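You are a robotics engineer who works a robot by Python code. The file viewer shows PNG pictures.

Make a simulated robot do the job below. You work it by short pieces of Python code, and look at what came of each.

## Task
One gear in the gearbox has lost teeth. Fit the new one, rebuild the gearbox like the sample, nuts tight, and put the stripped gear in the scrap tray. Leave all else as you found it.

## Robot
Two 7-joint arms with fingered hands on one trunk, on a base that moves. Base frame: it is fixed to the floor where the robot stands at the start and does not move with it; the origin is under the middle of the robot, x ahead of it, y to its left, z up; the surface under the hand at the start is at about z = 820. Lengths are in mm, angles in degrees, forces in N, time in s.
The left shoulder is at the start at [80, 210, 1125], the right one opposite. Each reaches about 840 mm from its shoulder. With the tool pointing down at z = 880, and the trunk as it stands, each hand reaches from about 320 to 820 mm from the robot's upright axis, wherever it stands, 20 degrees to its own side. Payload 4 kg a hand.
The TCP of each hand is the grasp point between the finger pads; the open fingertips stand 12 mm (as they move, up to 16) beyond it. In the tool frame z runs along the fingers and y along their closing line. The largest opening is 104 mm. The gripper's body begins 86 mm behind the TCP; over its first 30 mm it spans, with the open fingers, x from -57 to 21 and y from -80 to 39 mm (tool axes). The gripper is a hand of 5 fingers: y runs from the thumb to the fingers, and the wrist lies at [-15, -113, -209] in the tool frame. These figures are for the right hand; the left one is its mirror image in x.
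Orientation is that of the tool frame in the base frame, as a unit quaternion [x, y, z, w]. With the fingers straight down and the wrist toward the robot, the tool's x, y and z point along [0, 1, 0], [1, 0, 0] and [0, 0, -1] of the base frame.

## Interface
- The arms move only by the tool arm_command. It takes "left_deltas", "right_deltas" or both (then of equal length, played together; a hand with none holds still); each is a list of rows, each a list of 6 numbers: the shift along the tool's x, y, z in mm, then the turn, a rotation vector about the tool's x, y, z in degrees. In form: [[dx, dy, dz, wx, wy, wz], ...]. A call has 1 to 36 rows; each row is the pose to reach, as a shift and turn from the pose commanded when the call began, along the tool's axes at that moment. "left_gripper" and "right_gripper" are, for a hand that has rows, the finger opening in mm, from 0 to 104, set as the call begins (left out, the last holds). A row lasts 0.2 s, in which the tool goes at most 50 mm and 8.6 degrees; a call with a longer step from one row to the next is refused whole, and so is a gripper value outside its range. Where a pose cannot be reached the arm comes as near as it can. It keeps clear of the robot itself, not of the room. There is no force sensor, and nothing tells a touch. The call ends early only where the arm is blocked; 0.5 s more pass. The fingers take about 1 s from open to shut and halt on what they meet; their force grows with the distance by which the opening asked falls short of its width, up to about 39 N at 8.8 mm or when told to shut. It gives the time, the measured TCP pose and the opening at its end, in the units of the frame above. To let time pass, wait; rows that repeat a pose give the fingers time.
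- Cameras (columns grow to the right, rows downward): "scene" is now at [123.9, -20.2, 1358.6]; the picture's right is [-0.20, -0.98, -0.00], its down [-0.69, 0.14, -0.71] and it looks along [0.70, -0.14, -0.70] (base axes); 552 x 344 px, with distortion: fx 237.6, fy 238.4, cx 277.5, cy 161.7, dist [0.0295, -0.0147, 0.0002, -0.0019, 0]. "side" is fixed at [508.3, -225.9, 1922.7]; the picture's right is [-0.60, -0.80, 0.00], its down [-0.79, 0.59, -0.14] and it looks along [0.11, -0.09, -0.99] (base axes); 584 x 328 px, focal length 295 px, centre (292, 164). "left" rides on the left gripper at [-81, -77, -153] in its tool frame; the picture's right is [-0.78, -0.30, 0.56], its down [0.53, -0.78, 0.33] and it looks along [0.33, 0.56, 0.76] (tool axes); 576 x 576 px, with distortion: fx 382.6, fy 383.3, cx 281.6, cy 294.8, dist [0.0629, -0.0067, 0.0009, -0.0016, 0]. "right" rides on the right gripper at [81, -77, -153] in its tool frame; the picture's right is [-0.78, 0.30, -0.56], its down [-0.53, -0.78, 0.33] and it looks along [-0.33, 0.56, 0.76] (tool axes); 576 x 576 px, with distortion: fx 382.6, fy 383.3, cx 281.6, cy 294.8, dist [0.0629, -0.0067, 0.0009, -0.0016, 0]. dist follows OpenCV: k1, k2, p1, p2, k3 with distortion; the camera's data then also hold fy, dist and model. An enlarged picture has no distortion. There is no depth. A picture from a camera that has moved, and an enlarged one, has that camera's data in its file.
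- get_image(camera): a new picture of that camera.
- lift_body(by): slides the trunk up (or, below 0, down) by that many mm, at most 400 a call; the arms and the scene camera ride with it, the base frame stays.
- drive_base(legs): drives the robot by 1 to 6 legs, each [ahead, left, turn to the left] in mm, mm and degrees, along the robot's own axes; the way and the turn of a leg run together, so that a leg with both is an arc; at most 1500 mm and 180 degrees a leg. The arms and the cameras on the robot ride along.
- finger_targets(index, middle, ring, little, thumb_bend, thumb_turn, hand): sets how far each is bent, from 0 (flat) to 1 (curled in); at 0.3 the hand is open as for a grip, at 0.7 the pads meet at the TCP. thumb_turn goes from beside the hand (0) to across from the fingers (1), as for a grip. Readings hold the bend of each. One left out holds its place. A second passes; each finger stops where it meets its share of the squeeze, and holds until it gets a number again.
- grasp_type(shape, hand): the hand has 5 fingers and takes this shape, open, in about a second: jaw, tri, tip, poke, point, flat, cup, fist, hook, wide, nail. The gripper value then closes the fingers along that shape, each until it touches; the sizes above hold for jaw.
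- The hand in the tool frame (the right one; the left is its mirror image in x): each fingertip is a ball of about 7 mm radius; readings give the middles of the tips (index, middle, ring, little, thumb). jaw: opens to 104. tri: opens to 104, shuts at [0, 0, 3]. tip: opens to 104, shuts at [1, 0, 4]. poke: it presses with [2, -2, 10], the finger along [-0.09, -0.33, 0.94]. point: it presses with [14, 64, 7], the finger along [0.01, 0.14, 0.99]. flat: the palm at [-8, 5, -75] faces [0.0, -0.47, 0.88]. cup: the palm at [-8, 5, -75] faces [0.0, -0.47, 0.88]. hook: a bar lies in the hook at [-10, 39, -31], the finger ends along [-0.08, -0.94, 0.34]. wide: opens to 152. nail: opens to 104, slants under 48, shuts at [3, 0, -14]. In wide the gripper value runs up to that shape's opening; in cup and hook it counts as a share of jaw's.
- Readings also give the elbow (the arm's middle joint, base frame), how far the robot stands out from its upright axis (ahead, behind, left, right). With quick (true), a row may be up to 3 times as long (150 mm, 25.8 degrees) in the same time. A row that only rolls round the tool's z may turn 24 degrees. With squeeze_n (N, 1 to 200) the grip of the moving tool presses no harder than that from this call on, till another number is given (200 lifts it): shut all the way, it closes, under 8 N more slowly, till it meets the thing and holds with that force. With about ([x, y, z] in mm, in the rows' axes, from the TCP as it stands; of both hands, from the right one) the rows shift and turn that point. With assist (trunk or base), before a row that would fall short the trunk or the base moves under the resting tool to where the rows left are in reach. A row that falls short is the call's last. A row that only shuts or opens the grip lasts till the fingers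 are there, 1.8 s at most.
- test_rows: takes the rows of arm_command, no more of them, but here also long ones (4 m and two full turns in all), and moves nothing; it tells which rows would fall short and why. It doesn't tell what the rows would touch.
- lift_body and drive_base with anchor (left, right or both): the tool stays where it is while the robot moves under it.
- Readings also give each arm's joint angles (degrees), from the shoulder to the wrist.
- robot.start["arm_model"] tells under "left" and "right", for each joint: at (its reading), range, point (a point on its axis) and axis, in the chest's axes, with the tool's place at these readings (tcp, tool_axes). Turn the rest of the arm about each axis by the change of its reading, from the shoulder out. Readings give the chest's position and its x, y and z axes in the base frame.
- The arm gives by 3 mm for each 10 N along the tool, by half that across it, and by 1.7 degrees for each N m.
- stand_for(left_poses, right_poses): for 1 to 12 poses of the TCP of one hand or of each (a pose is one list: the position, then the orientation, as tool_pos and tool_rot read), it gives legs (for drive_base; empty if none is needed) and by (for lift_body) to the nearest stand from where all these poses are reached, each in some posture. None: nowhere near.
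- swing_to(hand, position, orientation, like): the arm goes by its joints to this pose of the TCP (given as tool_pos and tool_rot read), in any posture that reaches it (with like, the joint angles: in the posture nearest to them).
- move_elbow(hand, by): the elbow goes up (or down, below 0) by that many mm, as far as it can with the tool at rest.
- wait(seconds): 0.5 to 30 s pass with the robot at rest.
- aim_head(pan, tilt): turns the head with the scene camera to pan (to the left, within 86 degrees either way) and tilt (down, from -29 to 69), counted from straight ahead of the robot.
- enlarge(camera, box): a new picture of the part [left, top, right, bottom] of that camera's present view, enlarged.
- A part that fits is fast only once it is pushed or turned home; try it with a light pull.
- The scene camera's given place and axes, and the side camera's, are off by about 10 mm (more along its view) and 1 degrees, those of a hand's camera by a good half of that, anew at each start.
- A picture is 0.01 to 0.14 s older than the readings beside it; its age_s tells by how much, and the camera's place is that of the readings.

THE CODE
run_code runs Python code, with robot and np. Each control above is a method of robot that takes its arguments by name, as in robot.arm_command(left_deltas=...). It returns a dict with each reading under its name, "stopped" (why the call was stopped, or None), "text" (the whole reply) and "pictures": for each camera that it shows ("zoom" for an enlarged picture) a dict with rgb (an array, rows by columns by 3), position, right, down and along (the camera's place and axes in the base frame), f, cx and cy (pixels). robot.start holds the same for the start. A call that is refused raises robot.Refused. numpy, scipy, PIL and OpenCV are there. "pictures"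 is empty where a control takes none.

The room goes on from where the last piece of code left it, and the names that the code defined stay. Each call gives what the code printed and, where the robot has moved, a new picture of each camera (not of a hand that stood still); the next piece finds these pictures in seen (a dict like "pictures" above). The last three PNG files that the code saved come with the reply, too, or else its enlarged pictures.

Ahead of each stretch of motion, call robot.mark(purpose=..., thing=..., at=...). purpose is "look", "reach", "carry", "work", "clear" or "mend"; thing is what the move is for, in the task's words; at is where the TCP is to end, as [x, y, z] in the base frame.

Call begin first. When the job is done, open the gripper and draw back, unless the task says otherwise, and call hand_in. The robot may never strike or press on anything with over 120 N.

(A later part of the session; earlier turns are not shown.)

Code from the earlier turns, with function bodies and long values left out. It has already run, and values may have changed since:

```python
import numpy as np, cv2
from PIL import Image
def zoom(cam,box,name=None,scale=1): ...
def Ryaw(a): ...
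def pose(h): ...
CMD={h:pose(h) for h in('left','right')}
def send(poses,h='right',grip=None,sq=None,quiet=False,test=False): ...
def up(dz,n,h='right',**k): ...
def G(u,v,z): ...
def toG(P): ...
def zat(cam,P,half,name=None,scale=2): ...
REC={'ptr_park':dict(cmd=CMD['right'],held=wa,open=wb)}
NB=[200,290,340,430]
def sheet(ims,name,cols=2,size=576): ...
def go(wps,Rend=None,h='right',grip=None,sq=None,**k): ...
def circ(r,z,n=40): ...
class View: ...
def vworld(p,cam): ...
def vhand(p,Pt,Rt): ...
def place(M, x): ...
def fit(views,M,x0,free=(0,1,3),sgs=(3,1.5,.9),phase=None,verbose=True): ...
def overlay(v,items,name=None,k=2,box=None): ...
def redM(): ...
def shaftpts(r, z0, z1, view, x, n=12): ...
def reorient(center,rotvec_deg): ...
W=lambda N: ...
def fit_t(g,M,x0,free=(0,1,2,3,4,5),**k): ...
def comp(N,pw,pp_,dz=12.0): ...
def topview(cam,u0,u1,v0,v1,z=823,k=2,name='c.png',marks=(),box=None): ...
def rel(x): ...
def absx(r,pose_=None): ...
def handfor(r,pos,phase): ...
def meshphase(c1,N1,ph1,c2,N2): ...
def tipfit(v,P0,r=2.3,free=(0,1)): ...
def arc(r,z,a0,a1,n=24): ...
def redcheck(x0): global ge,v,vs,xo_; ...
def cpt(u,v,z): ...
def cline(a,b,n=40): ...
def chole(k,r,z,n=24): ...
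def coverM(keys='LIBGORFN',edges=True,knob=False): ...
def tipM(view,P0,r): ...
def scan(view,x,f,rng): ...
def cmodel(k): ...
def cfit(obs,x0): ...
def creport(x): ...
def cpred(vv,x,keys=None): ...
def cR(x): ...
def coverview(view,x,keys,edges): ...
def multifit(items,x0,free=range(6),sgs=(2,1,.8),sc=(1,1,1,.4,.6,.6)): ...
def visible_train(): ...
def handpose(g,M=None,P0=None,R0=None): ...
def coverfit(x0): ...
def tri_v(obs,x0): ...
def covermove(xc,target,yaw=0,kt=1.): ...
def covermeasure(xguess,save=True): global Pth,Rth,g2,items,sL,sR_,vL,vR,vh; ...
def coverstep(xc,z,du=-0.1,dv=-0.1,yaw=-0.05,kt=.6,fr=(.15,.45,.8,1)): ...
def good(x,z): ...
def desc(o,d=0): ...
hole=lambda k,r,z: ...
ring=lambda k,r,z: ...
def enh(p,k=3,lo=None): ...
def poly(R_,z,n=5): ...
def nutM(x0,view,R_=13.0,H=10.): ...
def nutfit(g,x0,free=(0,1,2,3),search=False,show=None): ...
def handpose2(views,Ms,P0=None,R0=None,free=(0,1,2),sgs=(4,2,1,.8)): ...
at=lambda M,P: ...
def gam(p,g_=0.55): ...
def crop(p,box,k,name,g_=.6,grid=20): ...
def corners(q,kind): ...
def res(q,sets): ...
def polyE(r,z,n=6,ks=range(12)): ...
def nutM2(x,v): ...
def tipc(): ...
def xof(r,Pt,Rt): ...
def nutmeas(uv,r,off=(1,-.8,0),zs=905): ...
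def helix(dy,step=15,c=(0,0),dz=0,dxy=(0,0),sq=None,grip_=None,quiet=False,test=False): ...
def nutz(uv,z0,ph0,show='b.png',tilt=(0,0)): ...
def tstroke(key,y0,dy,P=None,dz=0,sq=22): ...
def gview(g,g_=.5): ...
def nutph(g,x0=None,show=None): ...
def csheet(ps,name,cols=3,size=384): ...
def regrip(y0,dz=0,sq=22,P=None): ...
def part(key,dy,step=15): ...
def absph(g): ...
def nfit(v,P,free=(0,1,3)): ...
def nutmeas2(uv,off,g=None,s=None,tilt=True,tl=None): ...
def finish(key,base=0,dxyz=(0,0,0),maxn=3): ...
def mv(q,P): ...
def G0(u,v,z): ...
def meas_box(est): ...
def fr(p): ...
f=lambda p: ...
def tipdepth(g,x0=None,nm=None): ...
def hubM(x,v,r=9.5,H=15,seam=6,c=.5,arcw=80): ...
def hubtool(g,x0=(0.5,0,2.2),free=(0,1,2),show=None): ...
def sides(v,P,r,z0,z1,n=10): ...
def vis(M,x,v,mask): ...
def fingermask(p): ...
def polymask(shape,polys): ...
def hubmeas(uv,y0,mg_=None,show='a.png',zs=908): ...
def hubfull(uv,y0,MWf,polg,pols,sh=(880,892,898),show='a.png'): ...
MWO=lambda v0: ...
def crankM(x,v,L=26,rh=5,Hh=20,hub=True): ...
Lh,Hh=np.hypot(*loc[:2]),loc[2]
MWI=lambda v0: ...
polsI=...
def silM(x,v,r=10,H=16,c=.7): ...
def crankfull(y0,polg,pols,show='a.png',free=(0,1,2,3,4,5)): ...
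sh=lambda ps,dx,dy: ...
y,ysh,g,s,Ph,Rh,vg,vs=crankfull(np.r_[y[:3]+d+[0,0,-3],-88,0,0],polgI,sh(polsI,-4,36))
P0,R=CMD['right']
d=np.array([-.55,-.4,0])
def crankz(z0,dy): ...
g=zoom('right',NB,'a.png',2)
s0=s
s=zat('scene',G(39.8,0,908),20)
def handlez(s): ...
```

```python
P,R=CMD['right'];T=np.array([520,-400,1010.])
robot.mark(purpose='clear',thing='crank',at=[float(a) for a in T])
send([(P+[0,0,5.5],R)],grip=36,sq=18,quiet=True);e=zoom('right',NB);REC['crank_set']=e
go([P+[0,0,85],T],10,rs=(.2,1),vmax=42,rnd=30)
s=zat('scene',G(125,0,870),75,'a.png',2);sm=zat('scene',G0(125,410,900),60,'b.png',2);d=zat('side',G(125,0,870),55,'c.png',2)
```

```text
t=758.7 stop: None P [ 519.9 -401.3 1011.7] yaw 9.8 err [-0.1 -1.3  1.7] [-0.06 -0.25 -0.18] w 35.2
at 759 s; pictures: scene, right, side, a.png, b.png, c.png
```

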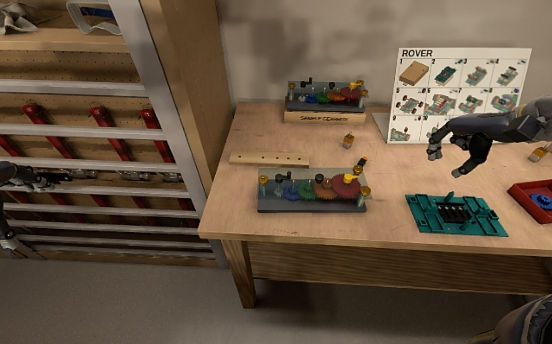

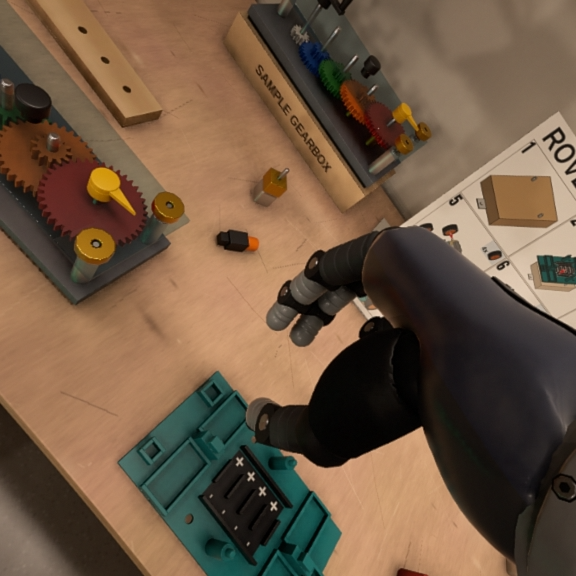

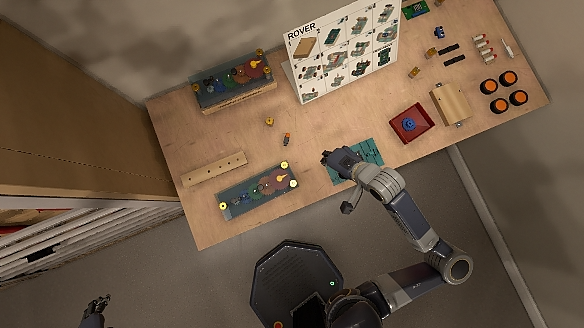

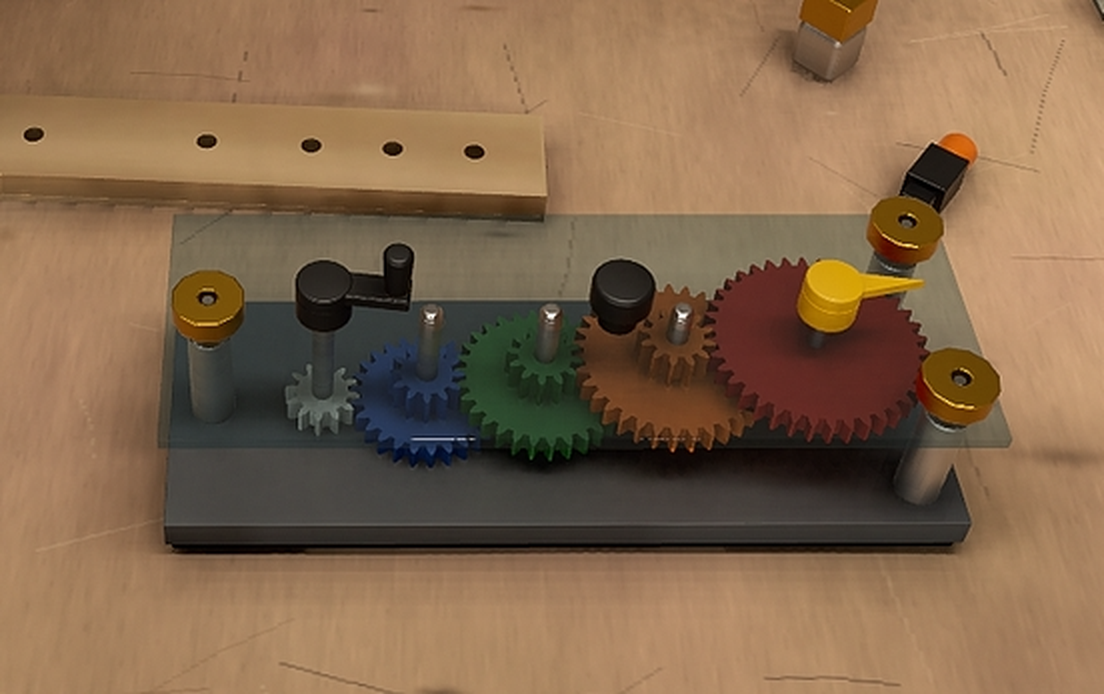

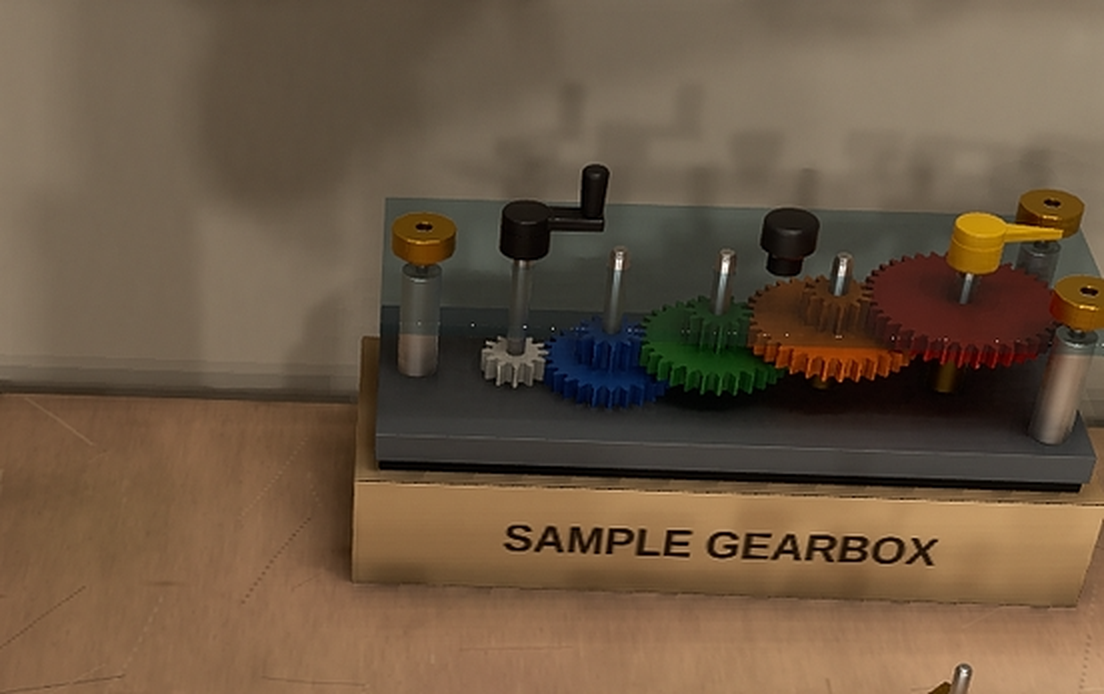

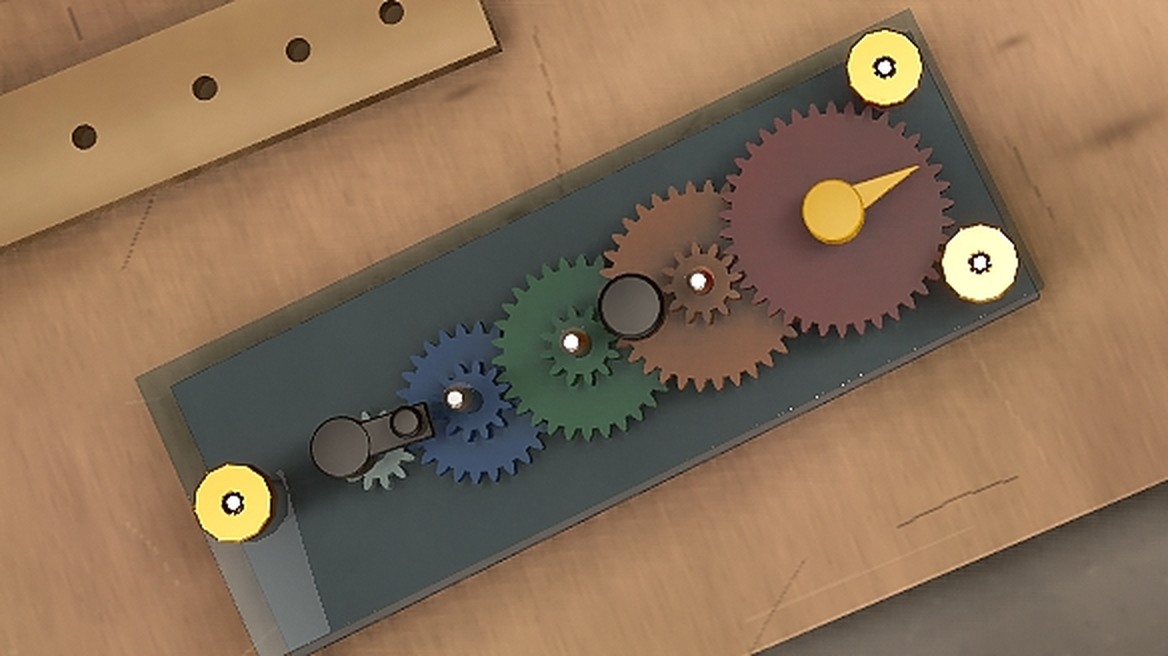

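```python
IM=[]
def two(P,Mf,ph=0,free=(0,1,2),search=False):
    s=zat('scene',P,14);d=zat('side',P,10);vs=vworld(gview(s,.6),'scene');vd=vworld(gview(d,.6),'side');x=np.r_[P,ph,0,0]
    y,sc=multifit([(vs,Mf(x,vs),1),(vd,Mf(x,vd)if Mf is nutM2 else circ(9.9,-.6,40),1)],x,free=free,sgs=(6,3,1.5),sc=(1,1,1,1.5,2,2))
    IM.append(overlay(vs,[place(Mf(x,vs),y)[0]],box=(300,100,800,600)));return y,sc
hm=lambda x,v:silM(x,v)
for nm,P,Mf,ph,fr_ in(('crank',G(39.8,0,909),hm,0,(0,1,2)),('pointer',G(215.8,0,909),hm,0,(0,1,2)),('nutL',G(0,0,901),nutM2,33.6,(0,1,2,3)),('nutF',G(251.2,36,901),nutM2,22,(0,1,2,3)),('nutN',G(251.2,-36,901),nutM2,22.4,(0,1,2,3))):
    y,sc=two(P,Mf,ph,fr_);print(nm,np.round(toG(y[:3]),1),'%.2f'%sc)
sheet(IM,'a.png',3,380)
tr=zoom('side',[380,95,445,150],'b.png',1.5)
now=robot.get_image(camera='side')['pictures']['side']['rgb'];st=robot.start['pictures']['side']['rgb']
Image.fromarray(np.vstack([cv2.resize(i[0:260,130:570],None,fx=2.5,fy=2.5,interpolation=cv2.INTER_CUBIC) for i in(st,now)])).save('c.png')
```

```text
crank [ 40.3   0.1 909.2] 4.29
pointer [215.6  -0.2 908.8] 4.47
nutL [  0.3  -0.9 902.1] 4.81
nutF [251.1  35.2 901.5] 4.97
nutN [251.2 -36.4 901.5] 5.02
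at 759 s; pictures: a.png, b.png, c.png
```

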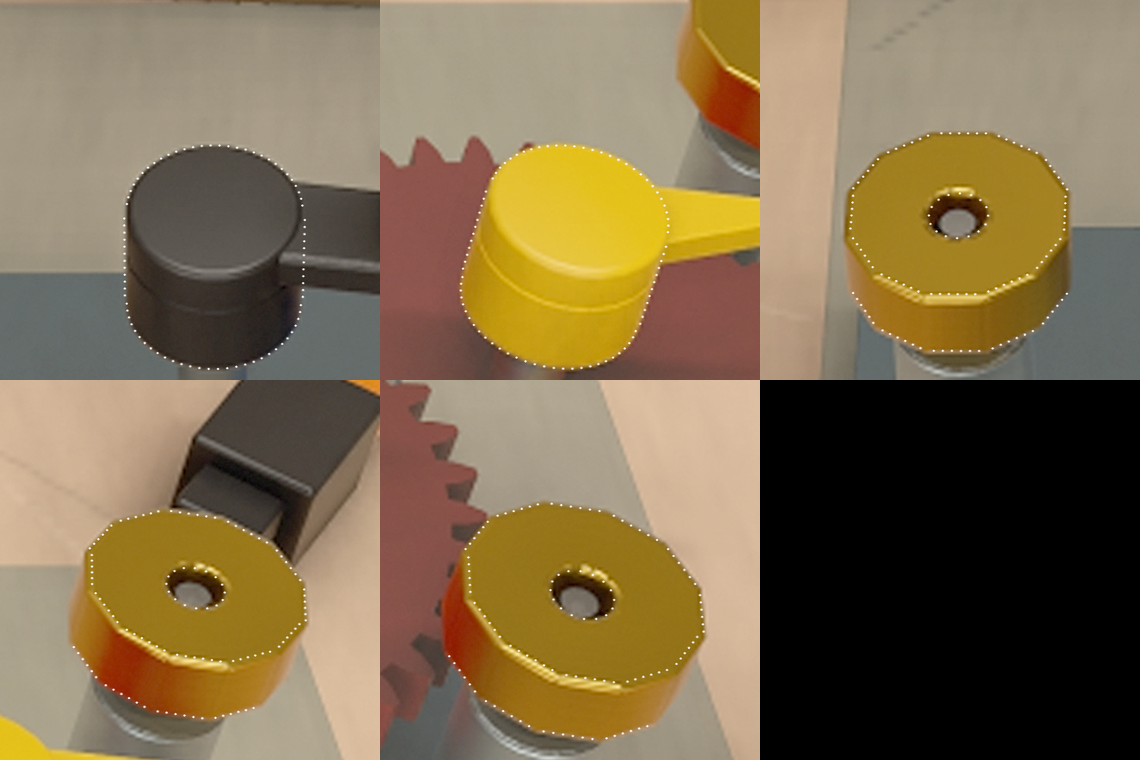

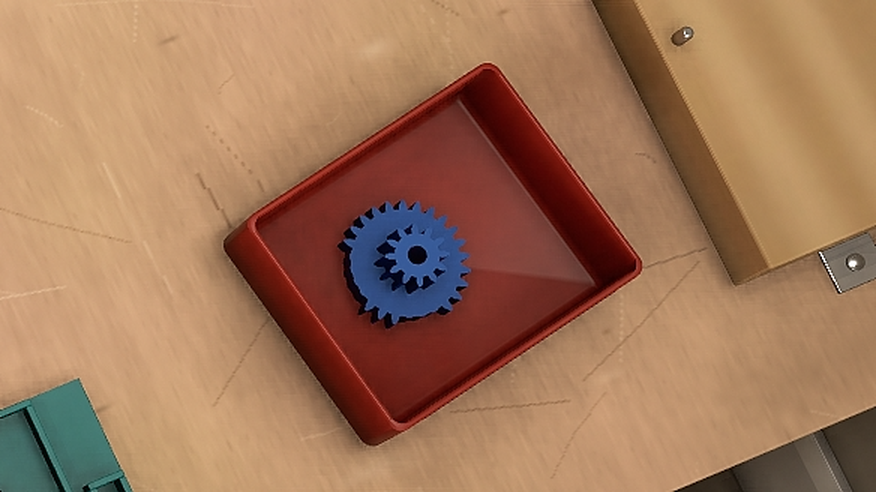

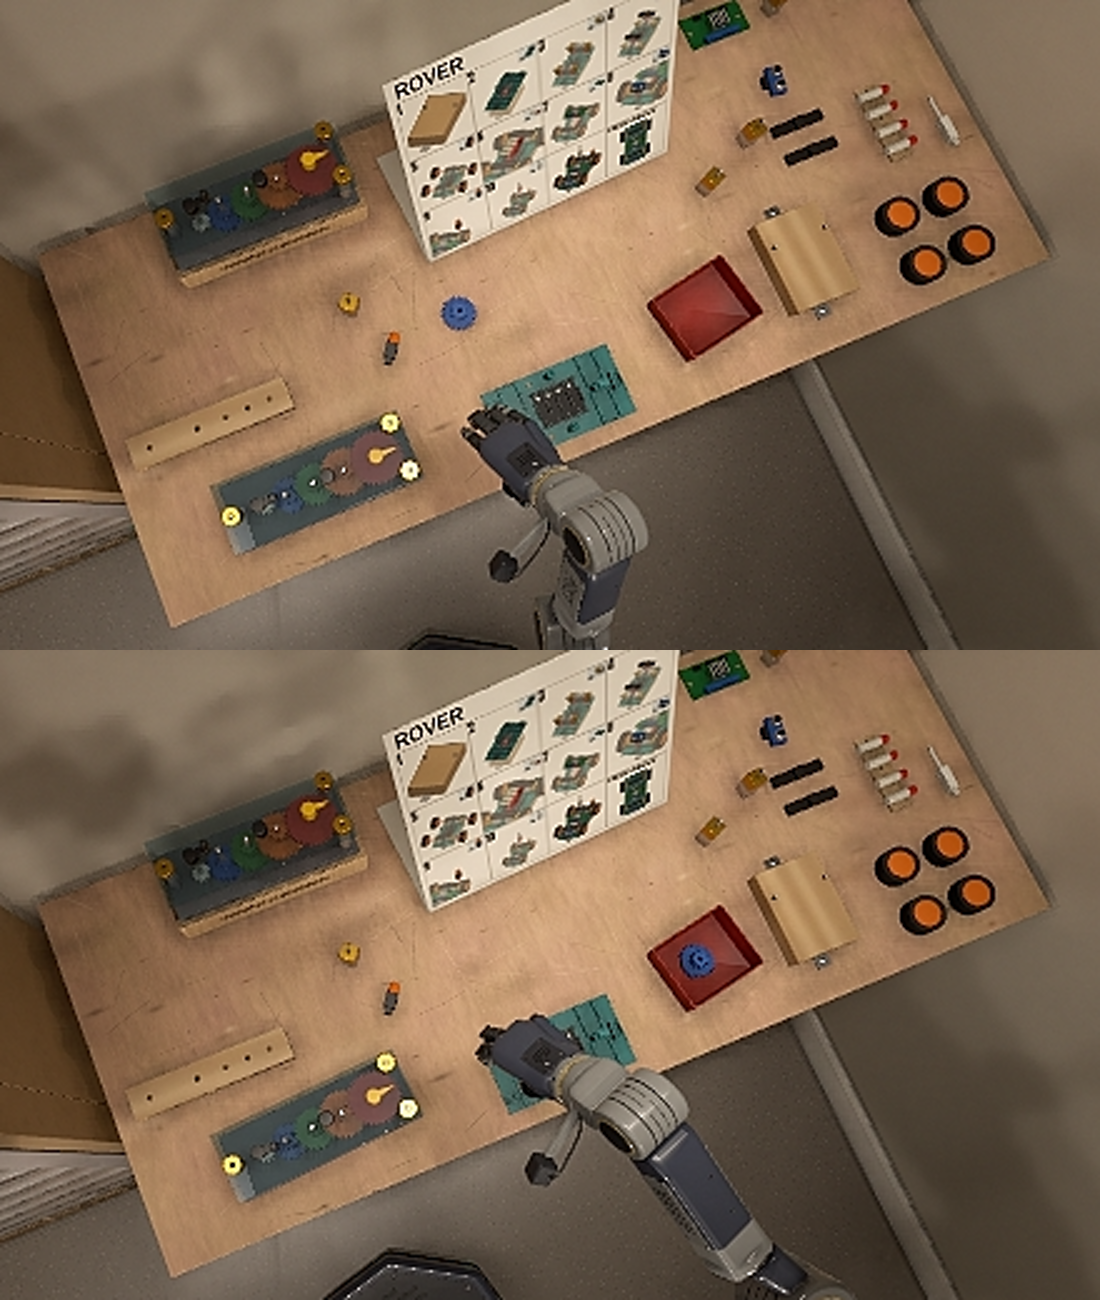

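```python
def depth2(p,Pt,Rt,P0,ph):
    v=vhand(gview(p),Pt,Rt);x=np.r_[P0,ph,0,0];best=None
    for dp in range(0,30,5):
        x[3]=ph+dp;M=nutM2(x,v);a=v.proj(place(M,x)[0]);m=(a>8).all(1);M=(M[0][m],M[1][m])
        y=fit([v],M,x,free=(0,1,3),sgs=(8,4,2,1),verbose=False);sc=v.score(*place(M,y),1)
        if best is None or sc>best[0]:best=(sc,y)
    x=best[1];h=fit([v],circ(3.25,-.5,30),x,free=(0,1),sgs=(1,.7),verbose=False)
    t=fit([v],circ(1.85,-1.9,30),x,free=(0,1),sgs=(1.5,.7),verbose=False)
    d=(x[:3]-v.P);d=d/-d[2];o_=t[:2]-x[:2];dep=1.9+(-(o_@d[:2])/(d[:2]@d[:2]))
    a=v.proj(x[None,:3])[0];b=(max(0,int(a[0]*6)-200),int(a[1]*6)-200,max(0,int(a[0]*6)-200)+400,int(a[1]*6)+200)
    print('depth %.2f'%dep,'score %.2f'%best[0]);return overlay(v,[place(circ(1.85,-1.9,20),t)[0],place(circ(3.25,-.5,20),x)[0]],k=6,box=b)
cg=REC['crank_grip'];Pset=np.array([638.0,-73.4,907.0]);
ims=[depth2(cg['open'],cg['cmd'][0]+[0,-.8,0],cg['cmd'][1],G0(0,0,901),0),depth2(REC['crank_set'],Pset,Ryaw(-8),G(0,0,901),0),
 depth2(REC['nutL0'],G0(0,0,902.5),Ryaw(-90),G0(0,0,901),0),depth2(REC['F_final'],G(251.2,36,900),Ryaw(-82),G(251.2,36,901),0),depth2(REC['N_final'],G(251.2,-36,900),Ryaw(-35),G(251.2,-36,901),0)]
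sheet(ims,'a.png',3,400)
```

```text
depth 1.85 score 2.39
depth 1.76 score 2.43
depth 1.84 score 2.26
depth 1.82 score 2.53
depth 2.04 score 2.36
at 759 s; pictures: a.png
```

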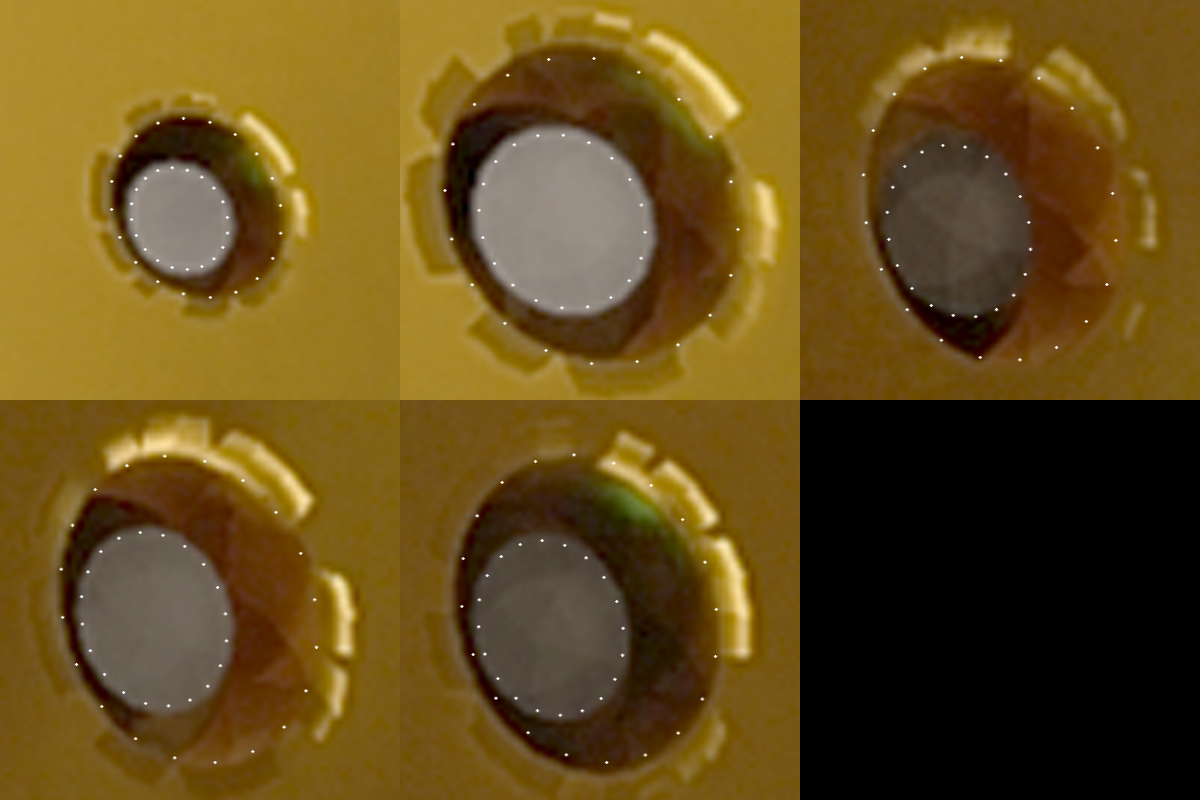

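```python
def ell(v,x,r,z,free_r=True):
    best=None
    for rr in(np.arange(r-.2,r+.25,.05) if free_r else[r]):
        M=circ(rr,z,48);y=fit([v],M,x,free=(0,1),sgs=(1.5,.8),verbose=False);sc=v.score(*place(M,y),.8)
        if best is None or sc>best[0]:best=(sc,y,rr)
    return best
def depth3(v,P0,ph):
    x=np.r_[P0,ph,0,0];M=nutM2(x,v);M=(M[0][:-16],M[1][:-16]);x=fit([v],M,x,free=(0,1,3),sgs=(8,4,2,1),verbose=False)
    sc,t,rr=ell(v,x,2.0,-1.9);d=(x[:3]-v.P);d=d/-d[2];o_=t[:2]-x[:2];n_=np.array([-d[1],d[0]])/np.linalg.norm(d[:2])
    dep=1.9+(o_@d[:2])/(d[:2]@d[:2])*-1
    a=v.proj(x[None,:3])[0];b=(max(0,int(a[0]*5)-200),max(0,int(a[1]*5)-200));b=b+(b[0]+400,b[1]+400)
    IM.append(overlay(v,[place(circ(rr,-1.9,20),t)[0],place(circ(3.25,-.5,20),x)[0]],k=5,box=b))
    return '%.2f (side %.2f r %.2f sc %.1f)'%(dep,o_@n_,rr,sc)
IM=[];Pr,Rr=pose('right')
for nm,uv,ph in(('L',(0,0),33.6),('F',(251.2,36),22),('N',(251.2,-36),22.4)):
    s=zat('scene',G(*uv,901),9);print(nm,'scene',depth3(vworld(gview(s),'scene'),G(*uv,901),ph))
for nm,uv,ph in(('F',(251.2,36),22),('N',(251.2,-36),22.4)):
    p=zat('right',G(*uv,901),35);print(nm,'hand',depth3(vhand(gview(p),Pr+[-1,.8,0],Rr),G(*uv,901),ph))
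print('orig L',depth3(vhand(gview(REC['nutL0']),G0(0,0,902.5)+[-.5,2,0],Ryaw(-90)),G0(0,0,901),15.8))
print('F final',depth3(vhand(gview(REC['F_final']),G(251.2,36,900)+[-2,2,0],Ryaw(-82)),G(251.2,36,901),22))
print('N final',depth3(vhand(gview(REC['N_final']),G(251.2,-36,900)+[-1,-1,0],Ryaw(-35)),G(251.2,-36,901),22.4))
sheet(IM,'a.png',4,300)
```

```text
L scene 1.76 (side 0.05 r 2.10 sc 2.9)
F scene 1.49 (side 0.08 r 2.10 sc 2.5)
N scene 1.65 (side 0.02 r 2.10 sc 2.6)
F hand 1.52 (side -0.00 r 2.05 sc 3.1)
N hand 0.86 (side -0.01 r 2.05 sc 3.4)
orig L 1.73 (side -0.06 r 2.00 sc 2.3)
F final 1.81 (side 0.01 r 2.00 sc 3.0)
N final 2.03 (side -0.15 r 2.00 sc 2.8)
at 759 s; pictures: a.png
```

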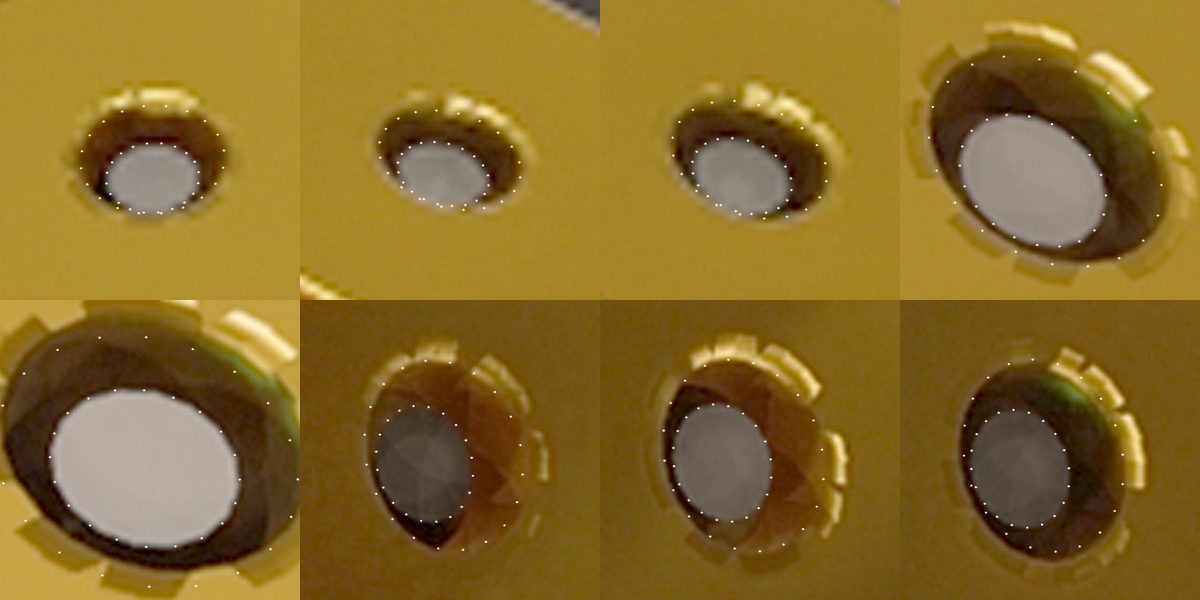

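```python
def depth4(v,P0,ph):
    x=np.r_[P0,ph,0,0];M=nutM2(x,v);a=v.proj(place(M,x)[0]);m=(a>5).all(1)&(a<np.array(v.p['rgb'].shape[1::-1])-5).all(1);M=(M[0][m],M[1][m]);x=fit([v],M,x,free=(0,1,3),sgs=(8,4,2),verbose=False)
    s1,h,rh=ell(v,x,3.35,-.5);s2,t,rr=ell(v,x,2.05,-1.8);d=(x[:3]-v.P);d=d/-d[2];o_=t[:2]-h[:2];n_=np.array([-d[1],d[0]])/np.linalg.norm(d[:2])
    dep=1.8-(o_@d[:2])/(d[:2]@d[:2])
    a=v.proj(x[None,:3])[0];pr=np.abs(v.proj(place(circ(5,0,20),x)[0])-a).max();k=max(2,int(200/pr));w_=int(pr*k);b=(max(0,int(a[0]*k)-w_),max(0,int(a[1]*k)-w_));b=b+(b[0]+2*w_,b[1]+2*w_)
    IM.append(overlay(v,[place(circ(rr,-1.8,20),t)[0],place(circ(rh,-.5,24),h)[0]],k=k,box=b))
    return '%.2f (side %.2f r %.2f %.2f sc %.1f %.1f)'%(dep,o_@n_,rh,rr,s1,s2)
IM=[]
for nm,uv,ph in(('L',(0,0),33.6),('F',(251.2,36),22),('N',(251.2,-36),22.4)):
    s=zat('scene',G(*uv,901),9);print(nm,'scene',depth4(vworld(gview(s),'scene'),G(*uv,901),ph))
for nm,uv,ph in(('F',(251.2,36),22),('N',(251.2,-36),22.4)):
    p=zat('right',G(*uv,901),48);print(nm,'hand',depth4(vhand(gview(p),Pr+[-1,.8,0],Rr),G(*uv,901),ph))
print('orig L',depth4(vhand(gview(REC['nutL0']),G0(0,0,902.5)+[-.5,2,0],Ryaw(-90)),G0(0,0,901),15.8))
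print('orig L2',depth4(vhand(gview(cg['open']),cg['cmd'][0]+[0,-.8,0],cg['cmd'][1]),G0(0,0,901),15.8))
print('L now',depth4(vhand(gview(REC['crank_set']),Pset,Ryaw(-8)),G(0,0,901),33.6))
print('F final',depth4(vhand(gview(REC['F_final']),G(251.2,36,900)+[-2,2,0],Ryaw(-82)),G(251.2,36,901),22))
print('N final',depth4(vhand(gview(REC['N_final']),G(251.2,-36,900)+[-1,-1,0],Ryaw(-35)),G(251.2,-36,901),22.4))
sheet(IM,'a.png',4,300)
```

```text
L scene 1.84 (side 0.03 r 3.35 2.10 sc 2.7 2.9)
F scene 1.72 (side -0.04 r 3.30 2.10 sc 2.6 2.5)
N scene 1.60 (side 0.00 r 3.25 2.10 sc 2.5 2.6)
F hand 1.90 (side 0.00 r 3.40 2.05 sc 2.7 3.1)
N hand 1.89 (side -0.01 r 3.35 2.05 sc 2.7 3.4)
orig L 1.72 (side -0.02 r 3.25 2.05 sc 2.4 2.4)
orig L2 1.91 (side 0.00 r 3.30 2.10 sc 2.8 3.3)
L now 1.81 (side 0.02 r 3.30 2.05 sc 2.7 3.2)
F final 1.76 (side 0.08 r 3.30 2.00 sc 2.5 3.0)
N final 1.91 (side -0.01 r 3.35 2.00 sc 2.7 2.8)
at 759 s; pictures: a.png
```

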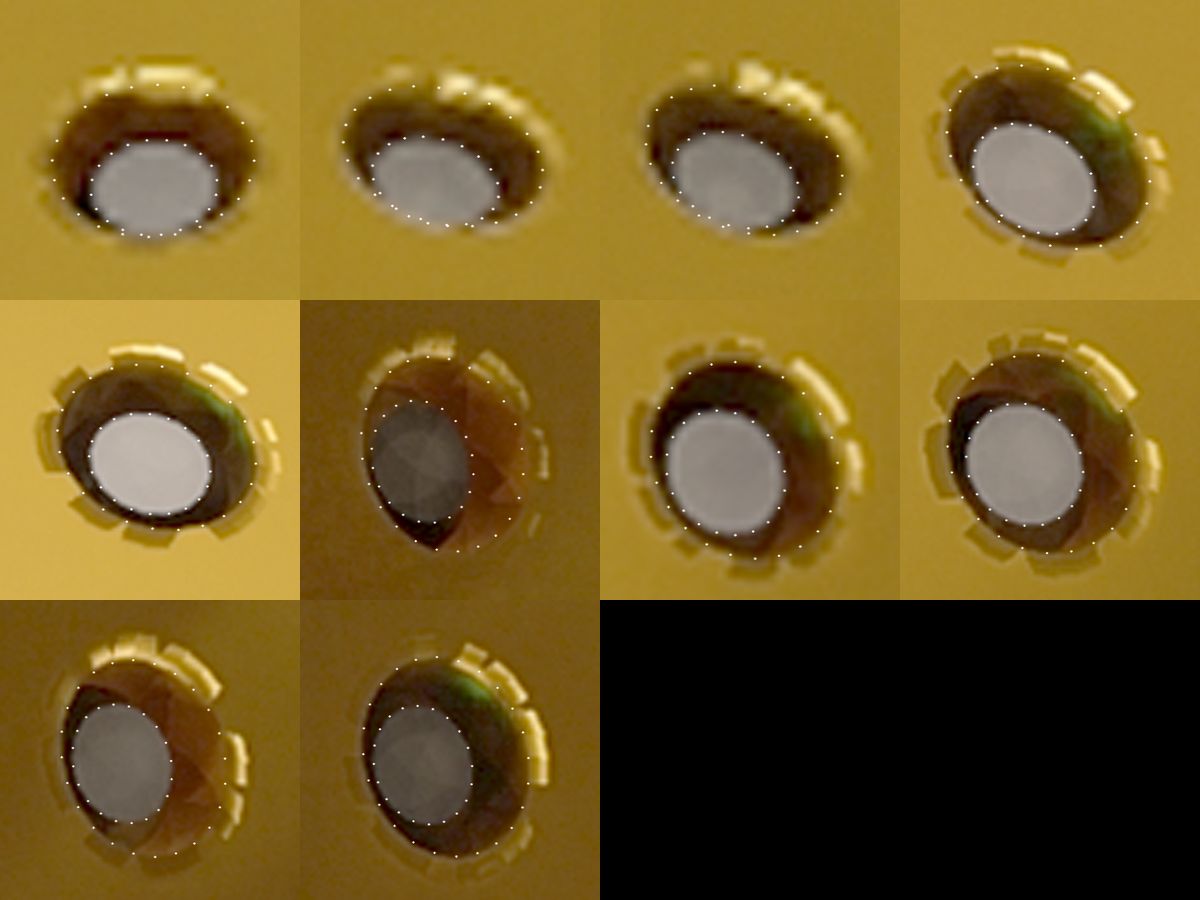

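Request:
hand_in()

```text
Handed in.
```

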